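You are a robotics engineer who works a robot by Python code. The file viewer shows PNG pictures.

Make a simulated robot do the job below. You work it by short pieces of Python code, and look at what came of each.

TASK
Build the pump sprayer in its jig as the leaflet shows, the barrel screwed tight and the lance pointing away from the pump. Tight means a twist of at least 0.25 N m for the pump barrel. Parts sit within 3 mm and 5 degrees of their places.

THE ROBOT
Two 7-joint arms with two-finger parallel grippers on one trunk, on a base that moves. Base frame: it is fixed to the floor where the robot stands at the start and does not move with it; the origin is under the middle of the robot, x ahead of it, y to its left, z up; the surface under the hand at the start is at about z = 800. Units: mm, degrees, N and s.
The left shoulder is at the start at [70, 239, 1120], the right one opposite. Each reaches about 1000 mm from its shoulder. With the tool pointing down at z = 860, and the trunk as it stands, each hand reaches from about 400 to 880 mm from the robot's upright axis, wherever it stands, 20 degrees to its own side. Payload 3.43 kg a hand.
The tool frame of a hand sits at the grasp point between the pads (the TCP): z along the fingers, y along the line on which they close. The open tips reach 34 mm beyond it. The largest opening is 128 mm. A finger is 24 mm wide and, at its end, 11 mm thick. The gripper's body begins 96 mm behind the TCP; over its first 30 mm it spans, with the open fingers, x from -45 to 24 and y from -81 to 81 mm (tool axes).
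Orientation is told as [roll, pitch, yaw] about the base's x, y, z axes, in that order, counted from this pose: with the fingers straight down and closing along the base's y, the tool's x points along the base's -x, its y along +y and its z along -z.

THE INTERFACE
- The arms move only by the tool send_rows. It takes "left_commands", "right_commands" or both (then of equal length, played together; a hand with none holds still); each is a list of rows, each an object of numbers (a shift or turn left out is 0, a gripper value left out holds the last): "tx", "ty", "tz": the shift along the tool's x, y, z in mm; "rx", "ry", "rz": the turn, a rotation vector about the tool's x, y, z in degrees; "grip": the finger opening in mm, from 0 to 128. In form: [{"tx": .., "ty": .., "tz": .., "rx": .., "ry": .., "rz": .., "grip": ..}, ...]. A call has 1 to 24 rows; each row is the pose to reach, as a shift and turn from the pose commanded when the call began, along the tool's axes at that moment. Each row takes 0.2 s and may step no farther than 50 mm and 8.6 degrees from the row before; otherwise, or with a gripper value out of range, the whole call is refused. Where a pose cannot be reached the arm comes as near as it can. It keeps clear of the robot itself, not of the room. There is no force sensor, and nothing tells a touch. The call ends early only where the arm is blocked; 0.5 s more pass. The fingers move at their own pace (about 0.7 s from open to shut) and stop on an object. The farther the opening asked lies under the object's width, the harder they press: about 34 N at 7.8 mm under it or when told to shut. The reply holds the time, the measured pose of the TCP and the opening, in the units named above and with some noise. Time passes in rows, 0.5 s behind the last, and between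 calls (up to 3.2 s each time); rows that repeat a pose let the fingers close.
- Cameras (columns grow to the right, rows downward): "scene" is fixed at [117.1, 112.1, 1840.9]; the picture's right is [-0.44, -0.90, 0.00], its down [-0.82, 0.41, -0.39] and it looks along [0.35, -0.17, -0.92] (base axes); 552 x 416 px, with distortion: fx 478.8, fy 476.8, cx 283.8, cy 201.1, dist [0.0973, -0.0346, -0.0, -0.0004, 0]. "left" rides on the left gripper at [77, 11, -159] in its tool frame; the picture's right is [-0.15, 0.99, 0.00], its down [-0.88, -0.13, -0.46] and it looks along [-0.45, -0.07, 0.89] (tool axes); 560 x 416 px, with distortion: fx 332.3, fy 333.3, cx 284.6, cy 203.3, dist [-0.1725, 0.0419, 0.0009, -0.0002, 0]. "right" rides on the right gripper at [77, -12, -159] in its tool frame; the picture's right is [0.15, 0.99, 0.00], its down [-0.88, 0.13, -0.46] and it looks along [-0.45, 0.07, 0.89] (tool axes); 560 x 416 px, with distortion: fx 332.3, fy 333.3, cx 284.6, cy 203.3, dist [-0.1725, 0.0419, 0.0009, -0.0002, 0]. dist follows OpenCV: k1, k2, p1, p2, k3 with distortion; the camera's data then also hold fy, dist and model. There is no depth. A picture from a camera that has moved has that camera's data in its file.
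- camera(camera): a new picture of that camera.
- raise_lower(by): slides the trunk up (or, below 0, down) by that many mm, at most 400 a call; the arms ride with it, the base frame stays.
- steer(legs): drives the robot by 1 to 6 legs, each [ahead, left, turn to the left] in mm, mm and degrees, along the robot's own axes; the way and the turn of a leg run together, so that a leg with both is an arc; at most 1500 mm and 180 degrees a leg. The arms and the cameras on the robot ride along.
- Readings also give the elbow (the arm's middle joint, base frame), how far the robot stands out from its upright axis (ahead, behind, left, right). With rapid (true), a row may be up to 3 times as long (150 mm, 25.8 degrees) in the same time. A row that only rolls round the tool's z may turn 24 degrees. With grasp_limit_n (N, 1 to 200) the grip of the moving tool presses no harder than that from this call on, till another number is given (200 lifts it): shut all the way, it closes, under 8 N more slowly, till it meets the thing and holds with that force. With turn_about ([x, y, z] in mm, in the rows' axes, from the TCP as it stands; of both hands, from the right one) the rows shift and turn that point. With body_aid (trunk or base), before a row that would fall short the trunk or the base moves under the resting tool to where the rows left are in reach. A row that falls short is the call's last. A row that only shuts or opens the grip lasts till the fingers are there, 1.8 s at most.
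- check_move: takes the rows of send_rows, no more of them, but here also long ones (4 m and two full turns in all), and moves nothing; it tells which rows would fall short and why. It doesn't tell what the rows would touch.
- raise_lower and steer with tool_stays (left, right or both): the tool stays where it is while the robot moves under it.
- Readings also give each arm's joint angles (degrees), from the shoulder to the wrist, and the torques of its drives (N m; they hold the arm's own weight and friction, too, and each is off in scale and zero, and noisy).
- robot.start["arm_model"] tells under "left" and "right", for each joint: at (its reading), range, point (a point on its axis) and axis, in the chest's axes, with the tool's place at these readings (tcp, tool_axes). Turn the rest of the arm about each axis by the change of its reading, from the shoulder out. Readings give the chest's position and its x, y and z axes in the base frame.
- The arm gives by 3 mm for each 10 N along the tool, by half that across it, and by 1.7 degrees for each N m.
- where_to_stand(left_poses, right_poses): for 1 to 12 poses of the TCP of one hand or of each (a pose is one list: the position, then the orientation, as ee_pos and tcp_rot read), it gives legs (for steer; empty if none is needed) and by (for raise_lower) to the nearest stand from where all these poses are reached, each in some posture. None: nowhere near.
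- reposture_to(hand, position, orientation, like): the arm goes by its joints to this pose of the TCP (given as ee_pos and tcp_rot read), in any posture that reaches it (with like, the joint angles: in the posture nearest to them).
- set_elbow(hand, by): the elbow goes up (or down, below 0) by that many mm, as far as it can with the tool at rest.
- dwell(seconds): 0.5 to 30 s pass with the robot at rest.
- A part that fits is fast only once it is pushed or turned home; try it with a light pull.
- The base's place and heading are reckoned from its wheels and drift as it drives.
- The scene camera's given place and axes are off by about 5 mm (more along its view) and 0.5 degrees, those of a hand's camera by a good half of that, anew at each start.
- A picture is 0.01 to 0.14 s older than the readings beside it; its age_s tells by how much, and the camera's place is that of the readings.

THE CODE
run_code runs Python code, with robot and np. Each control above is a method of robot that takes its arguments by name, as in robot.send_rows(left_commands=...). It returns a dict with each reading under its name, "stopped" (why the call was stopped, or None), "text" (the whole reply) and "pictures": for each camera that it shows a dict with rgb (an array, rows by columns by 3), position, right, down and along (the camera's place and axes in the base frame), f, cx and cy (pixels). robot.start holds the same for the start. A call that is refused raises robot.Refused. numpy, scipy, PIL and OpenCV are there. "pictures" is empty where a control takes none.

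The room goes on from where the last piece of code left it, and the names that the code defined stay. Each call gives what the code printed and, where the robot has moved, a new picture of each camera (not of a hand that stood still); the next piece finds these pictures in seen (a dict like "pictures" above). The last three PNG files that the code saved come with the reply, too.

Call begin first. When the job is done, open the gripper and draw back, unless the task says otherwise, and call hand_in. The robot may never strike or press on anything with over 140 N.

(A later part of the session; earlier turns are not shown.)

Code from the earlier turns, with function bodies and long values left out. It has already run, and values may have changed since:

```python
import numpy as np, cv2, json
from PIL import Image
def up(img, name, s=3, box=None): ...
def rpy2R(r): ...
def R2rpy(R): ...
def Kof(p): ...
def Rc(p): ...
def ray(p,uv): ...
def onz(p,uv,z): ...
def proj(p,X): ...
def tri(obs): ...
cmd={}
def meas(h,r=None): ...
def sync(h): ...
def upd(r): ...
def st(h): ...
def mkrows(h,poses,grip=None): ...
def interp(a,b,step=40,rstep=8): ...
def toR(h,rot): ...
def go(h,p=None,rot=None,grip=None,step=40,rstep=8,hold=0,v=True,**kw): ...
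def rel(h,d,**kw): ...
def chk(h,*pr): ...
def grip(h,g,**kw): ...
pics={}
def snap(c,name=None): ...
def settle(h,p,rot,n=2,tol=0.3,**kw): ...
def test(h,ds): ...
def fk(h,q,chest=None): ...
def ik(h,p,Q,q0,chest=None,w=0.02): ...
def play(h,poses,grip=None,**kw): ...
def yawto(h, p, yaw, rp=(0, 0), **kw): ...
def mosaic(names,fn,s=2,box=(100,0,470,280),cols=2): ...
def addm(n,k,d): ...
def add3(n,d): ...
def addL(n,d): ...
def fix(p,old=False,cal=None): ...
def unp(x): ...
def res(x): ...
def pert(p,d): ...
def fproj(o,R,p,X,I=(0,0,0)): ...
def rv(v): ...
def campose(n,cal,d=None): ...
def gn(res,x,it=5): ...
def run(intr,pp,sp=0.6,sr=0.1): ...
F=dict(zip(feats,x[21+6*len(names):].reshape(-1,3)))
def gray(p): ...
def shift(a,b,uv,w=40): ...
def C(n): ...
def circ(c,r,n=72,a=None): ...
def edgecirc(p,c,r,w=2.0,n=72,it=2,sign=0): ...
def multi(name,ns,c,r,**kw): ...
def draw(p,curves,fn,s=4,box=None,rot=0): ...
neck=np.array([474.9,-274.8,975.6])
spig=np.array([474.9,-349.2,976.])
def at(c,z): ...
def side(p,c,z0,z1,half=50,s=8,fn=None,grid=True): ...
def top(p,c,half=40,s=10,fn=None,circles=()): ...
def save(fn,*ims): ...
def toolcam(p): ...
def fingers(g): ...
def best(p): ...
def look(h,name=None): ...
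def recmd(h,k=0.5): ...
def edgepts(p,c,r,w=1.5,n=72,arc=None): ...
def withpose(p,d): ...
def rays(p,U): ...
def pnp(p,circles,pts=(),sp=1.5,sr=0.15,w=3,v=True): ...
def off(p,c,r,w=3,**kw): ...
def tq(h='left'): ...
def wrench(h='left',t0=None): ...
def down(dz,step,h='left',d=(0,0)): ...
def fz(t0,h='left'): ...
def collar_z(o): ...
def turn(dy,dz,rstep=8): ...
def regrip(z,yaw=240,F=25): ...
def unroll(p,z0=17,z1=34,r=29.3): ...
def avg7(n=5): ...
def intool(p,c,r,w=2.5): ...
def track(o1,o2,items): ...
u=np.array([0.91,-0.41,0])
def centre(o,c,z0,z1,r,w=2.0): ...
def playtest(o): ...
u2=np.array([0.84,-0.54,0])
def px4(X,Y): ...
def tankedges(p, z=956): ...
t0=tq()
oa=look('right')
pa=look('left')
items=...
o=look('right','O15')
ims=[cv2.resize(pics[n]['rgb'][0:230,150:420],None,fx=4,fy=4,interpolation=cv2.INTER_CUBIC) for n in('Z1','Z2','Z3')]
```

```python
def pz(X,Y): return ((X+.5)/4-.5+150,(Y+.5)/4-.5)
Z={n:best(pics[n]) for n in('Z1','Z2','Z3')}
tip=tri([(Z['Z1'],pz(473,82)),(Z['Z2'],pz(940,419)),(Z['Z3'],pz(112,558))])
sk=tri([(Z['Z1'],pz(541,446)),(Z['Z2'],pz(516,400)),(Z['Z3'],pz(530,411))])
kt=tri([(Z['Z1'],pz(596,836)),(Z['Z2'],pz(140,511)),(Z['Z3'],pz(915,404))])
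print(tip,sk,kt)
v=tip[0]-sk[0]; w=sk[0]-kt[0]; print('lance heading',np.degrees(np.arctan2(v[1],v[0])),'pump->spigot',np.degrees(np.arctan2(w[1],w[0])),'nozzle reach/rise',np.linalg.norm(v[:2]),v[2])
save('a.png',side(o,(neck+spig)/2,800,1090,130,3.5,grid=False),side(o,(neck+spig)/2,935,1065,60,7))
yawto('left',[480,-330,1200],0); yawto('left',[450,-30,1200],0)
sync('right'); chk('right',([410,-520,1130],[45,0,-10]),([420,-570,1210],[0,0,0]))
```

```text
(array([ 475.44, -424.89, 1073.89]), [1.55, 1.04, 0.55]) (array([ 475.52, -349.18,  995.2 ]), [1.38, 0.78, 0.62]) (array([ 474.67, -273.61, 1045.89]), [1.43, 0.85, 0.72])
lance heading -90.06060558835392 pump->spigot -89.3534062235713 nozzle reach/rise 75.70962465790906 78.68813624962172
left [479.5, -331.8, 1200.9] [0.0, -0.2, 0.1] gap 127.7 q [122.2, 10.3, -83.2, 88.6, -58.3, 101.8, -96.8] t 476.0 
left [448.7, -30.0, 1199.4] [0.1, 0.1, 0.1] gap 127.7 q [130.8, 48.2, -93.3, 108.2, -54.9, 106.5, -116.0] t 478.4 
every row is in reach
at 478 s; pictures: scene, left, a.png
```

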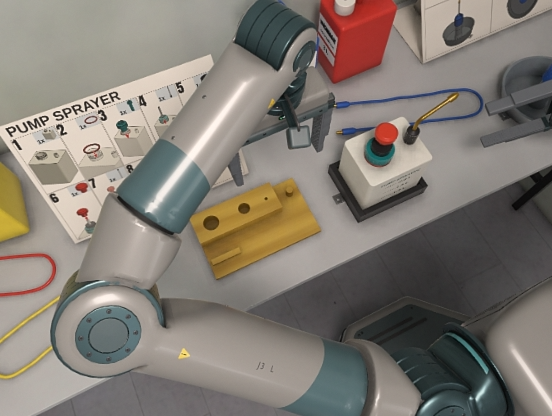

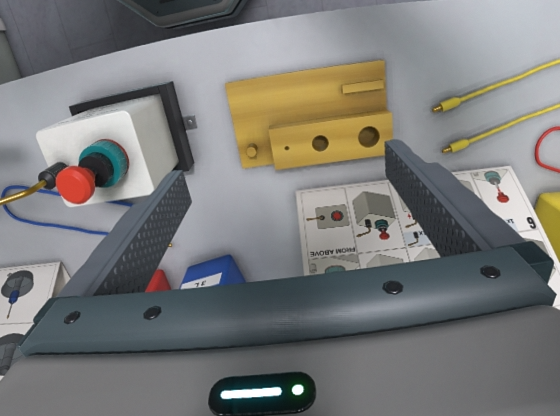

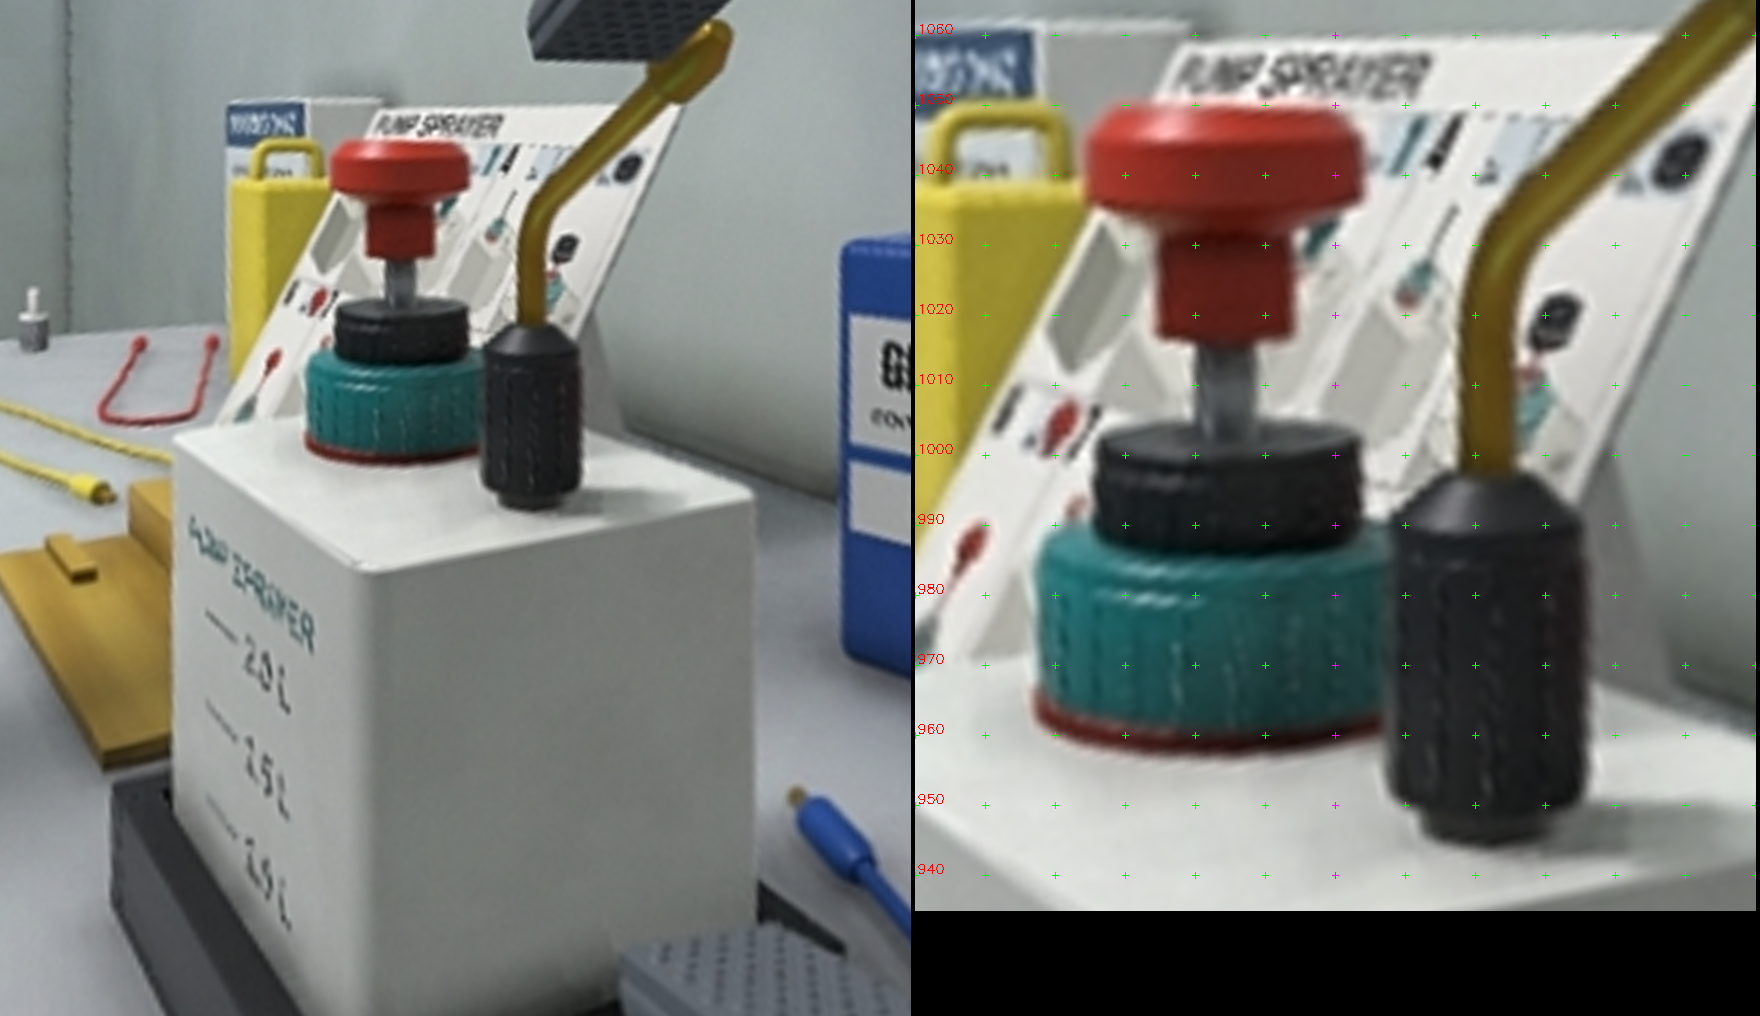

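```python
go('right',[405,-525,1020],[70,0,-15])
go('right',[410,-540,1130],[45,0,-10]); go('right',[420,-580,1210],[0,0,0])
yawto('left',[600,60,1080],0); yawto('left',[650,50,960],0,rp=(0,-25),step=25)
p=snap('left','leaf4'); uv=proj(best(p),[680,75,835])[0]; print(uv)
up(np.ascontiguousarray(p['rgb'][::-1,::-1]),'a.png',4,(130,200,430,416))
yawto('left',[560,40,1120],0); yawto('left',[460,0,1190],0)
```

```text
right [405.6, -524.6, 1019.8] [70.1, -0.4, -15.0] gap 127.9 q [-50.1, 90.4, 46.1, 136.1, 143.3, -32.0, 27.8] t 479.1 
right [409.7, -540.7, 1130.4] [44.8, -0.4, -10.2] gap 127.9 q [-31.5, 105.2, 55.6, 127.6, 137.2, -60.5, 56.7] t 481.3 
right [420.8, -579.3, 1208.9] [0.0, 0.1, -0.3] gap 127.9 q [-22.8, 132.9, 54.4, 111.6, 134.6, -94.0, 52.6] t 483.1 
left [600.1, 59.6, 1082.2] [0.1, 0.1, 0.2] gap 127.7 q [116.4, 48.7, -100.0, 89.1, -73.0, 100.1, -140.0] t 485.6 
left [649.9, 50.3, 959.6] [-0.1, -24.7, 0.3] gap 127.7 q [105.6, 56.2, -102.6, 107.2, -101.4, 72.0, -126.8] t 487.3 
[307.54 102.84]
left [561.8, 41.0, 1120.1] [-0.2, 0.2, 0.2] gap 127.7 q [120.6, 49.6, -98.4, 94.7, -68.8, 103.3, -134.3] t 488.8 
left [461.1, 3.0, 1190.0] [-0.2, 0.1, 0.2] gap 127.7 q [132.9, 51.0, -98.4, 106.8, -56.6, 105.9, -121.9] t 490.3
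at 490 s; pictures: scene, right, left, a.png
```

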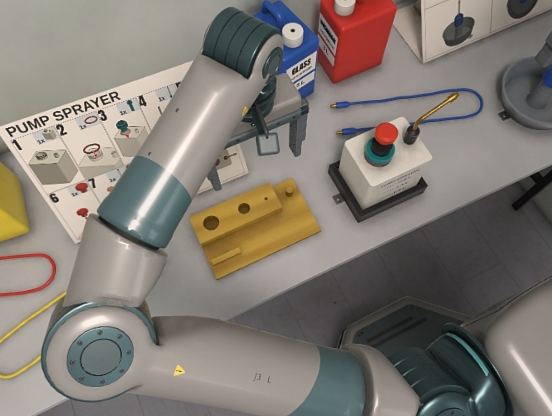

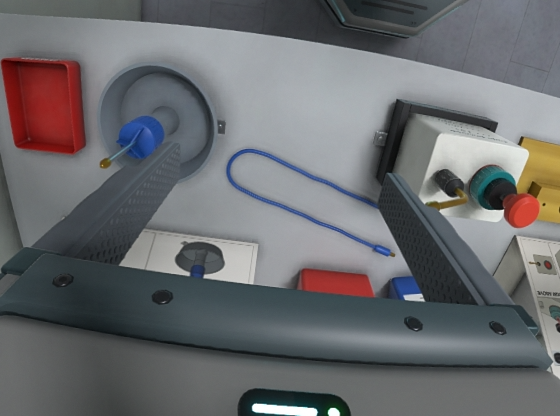

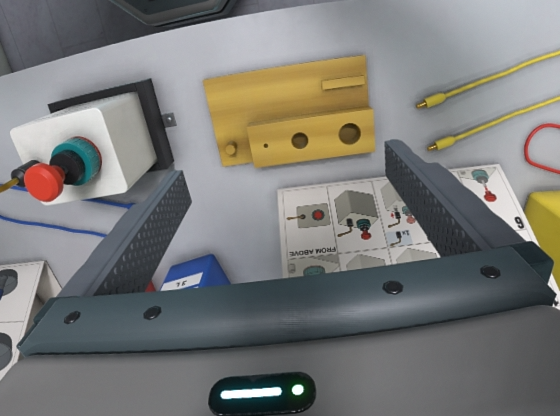

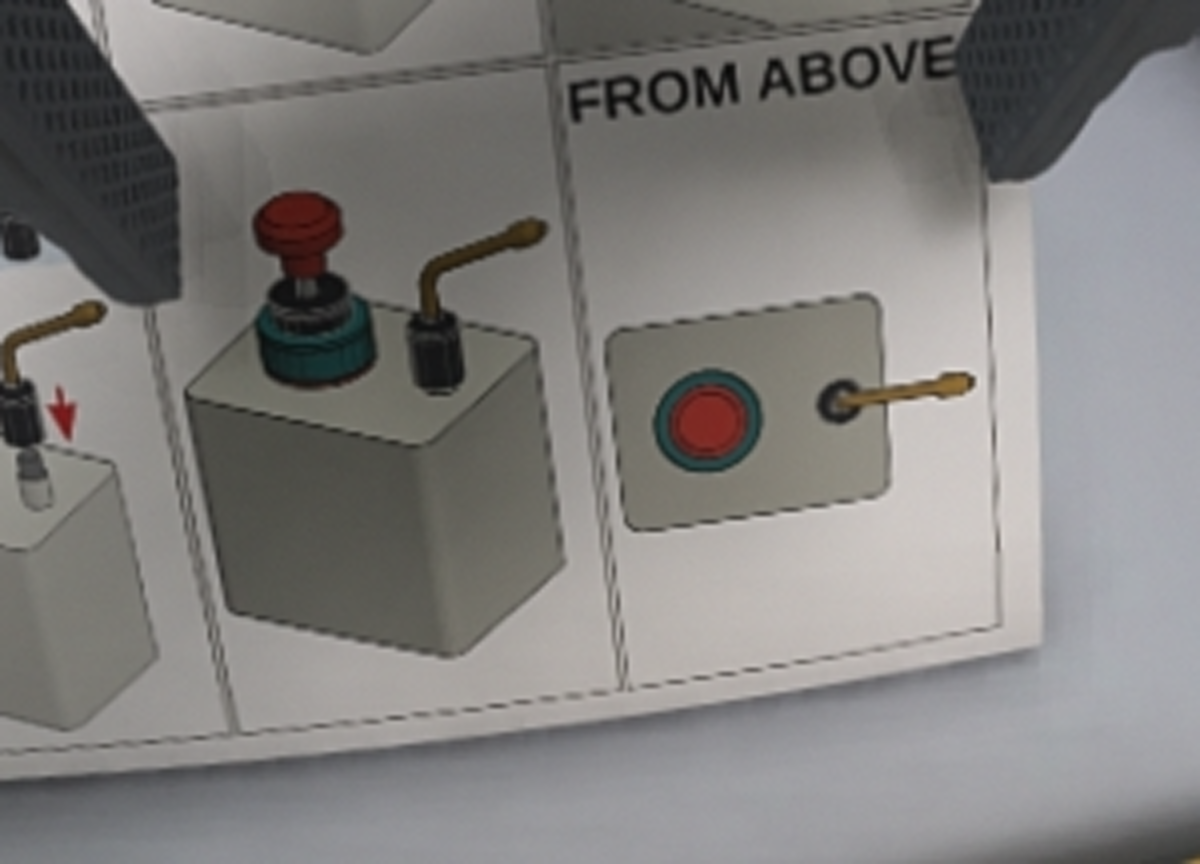

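Request:
hand_in()

```text
Handed in.
```

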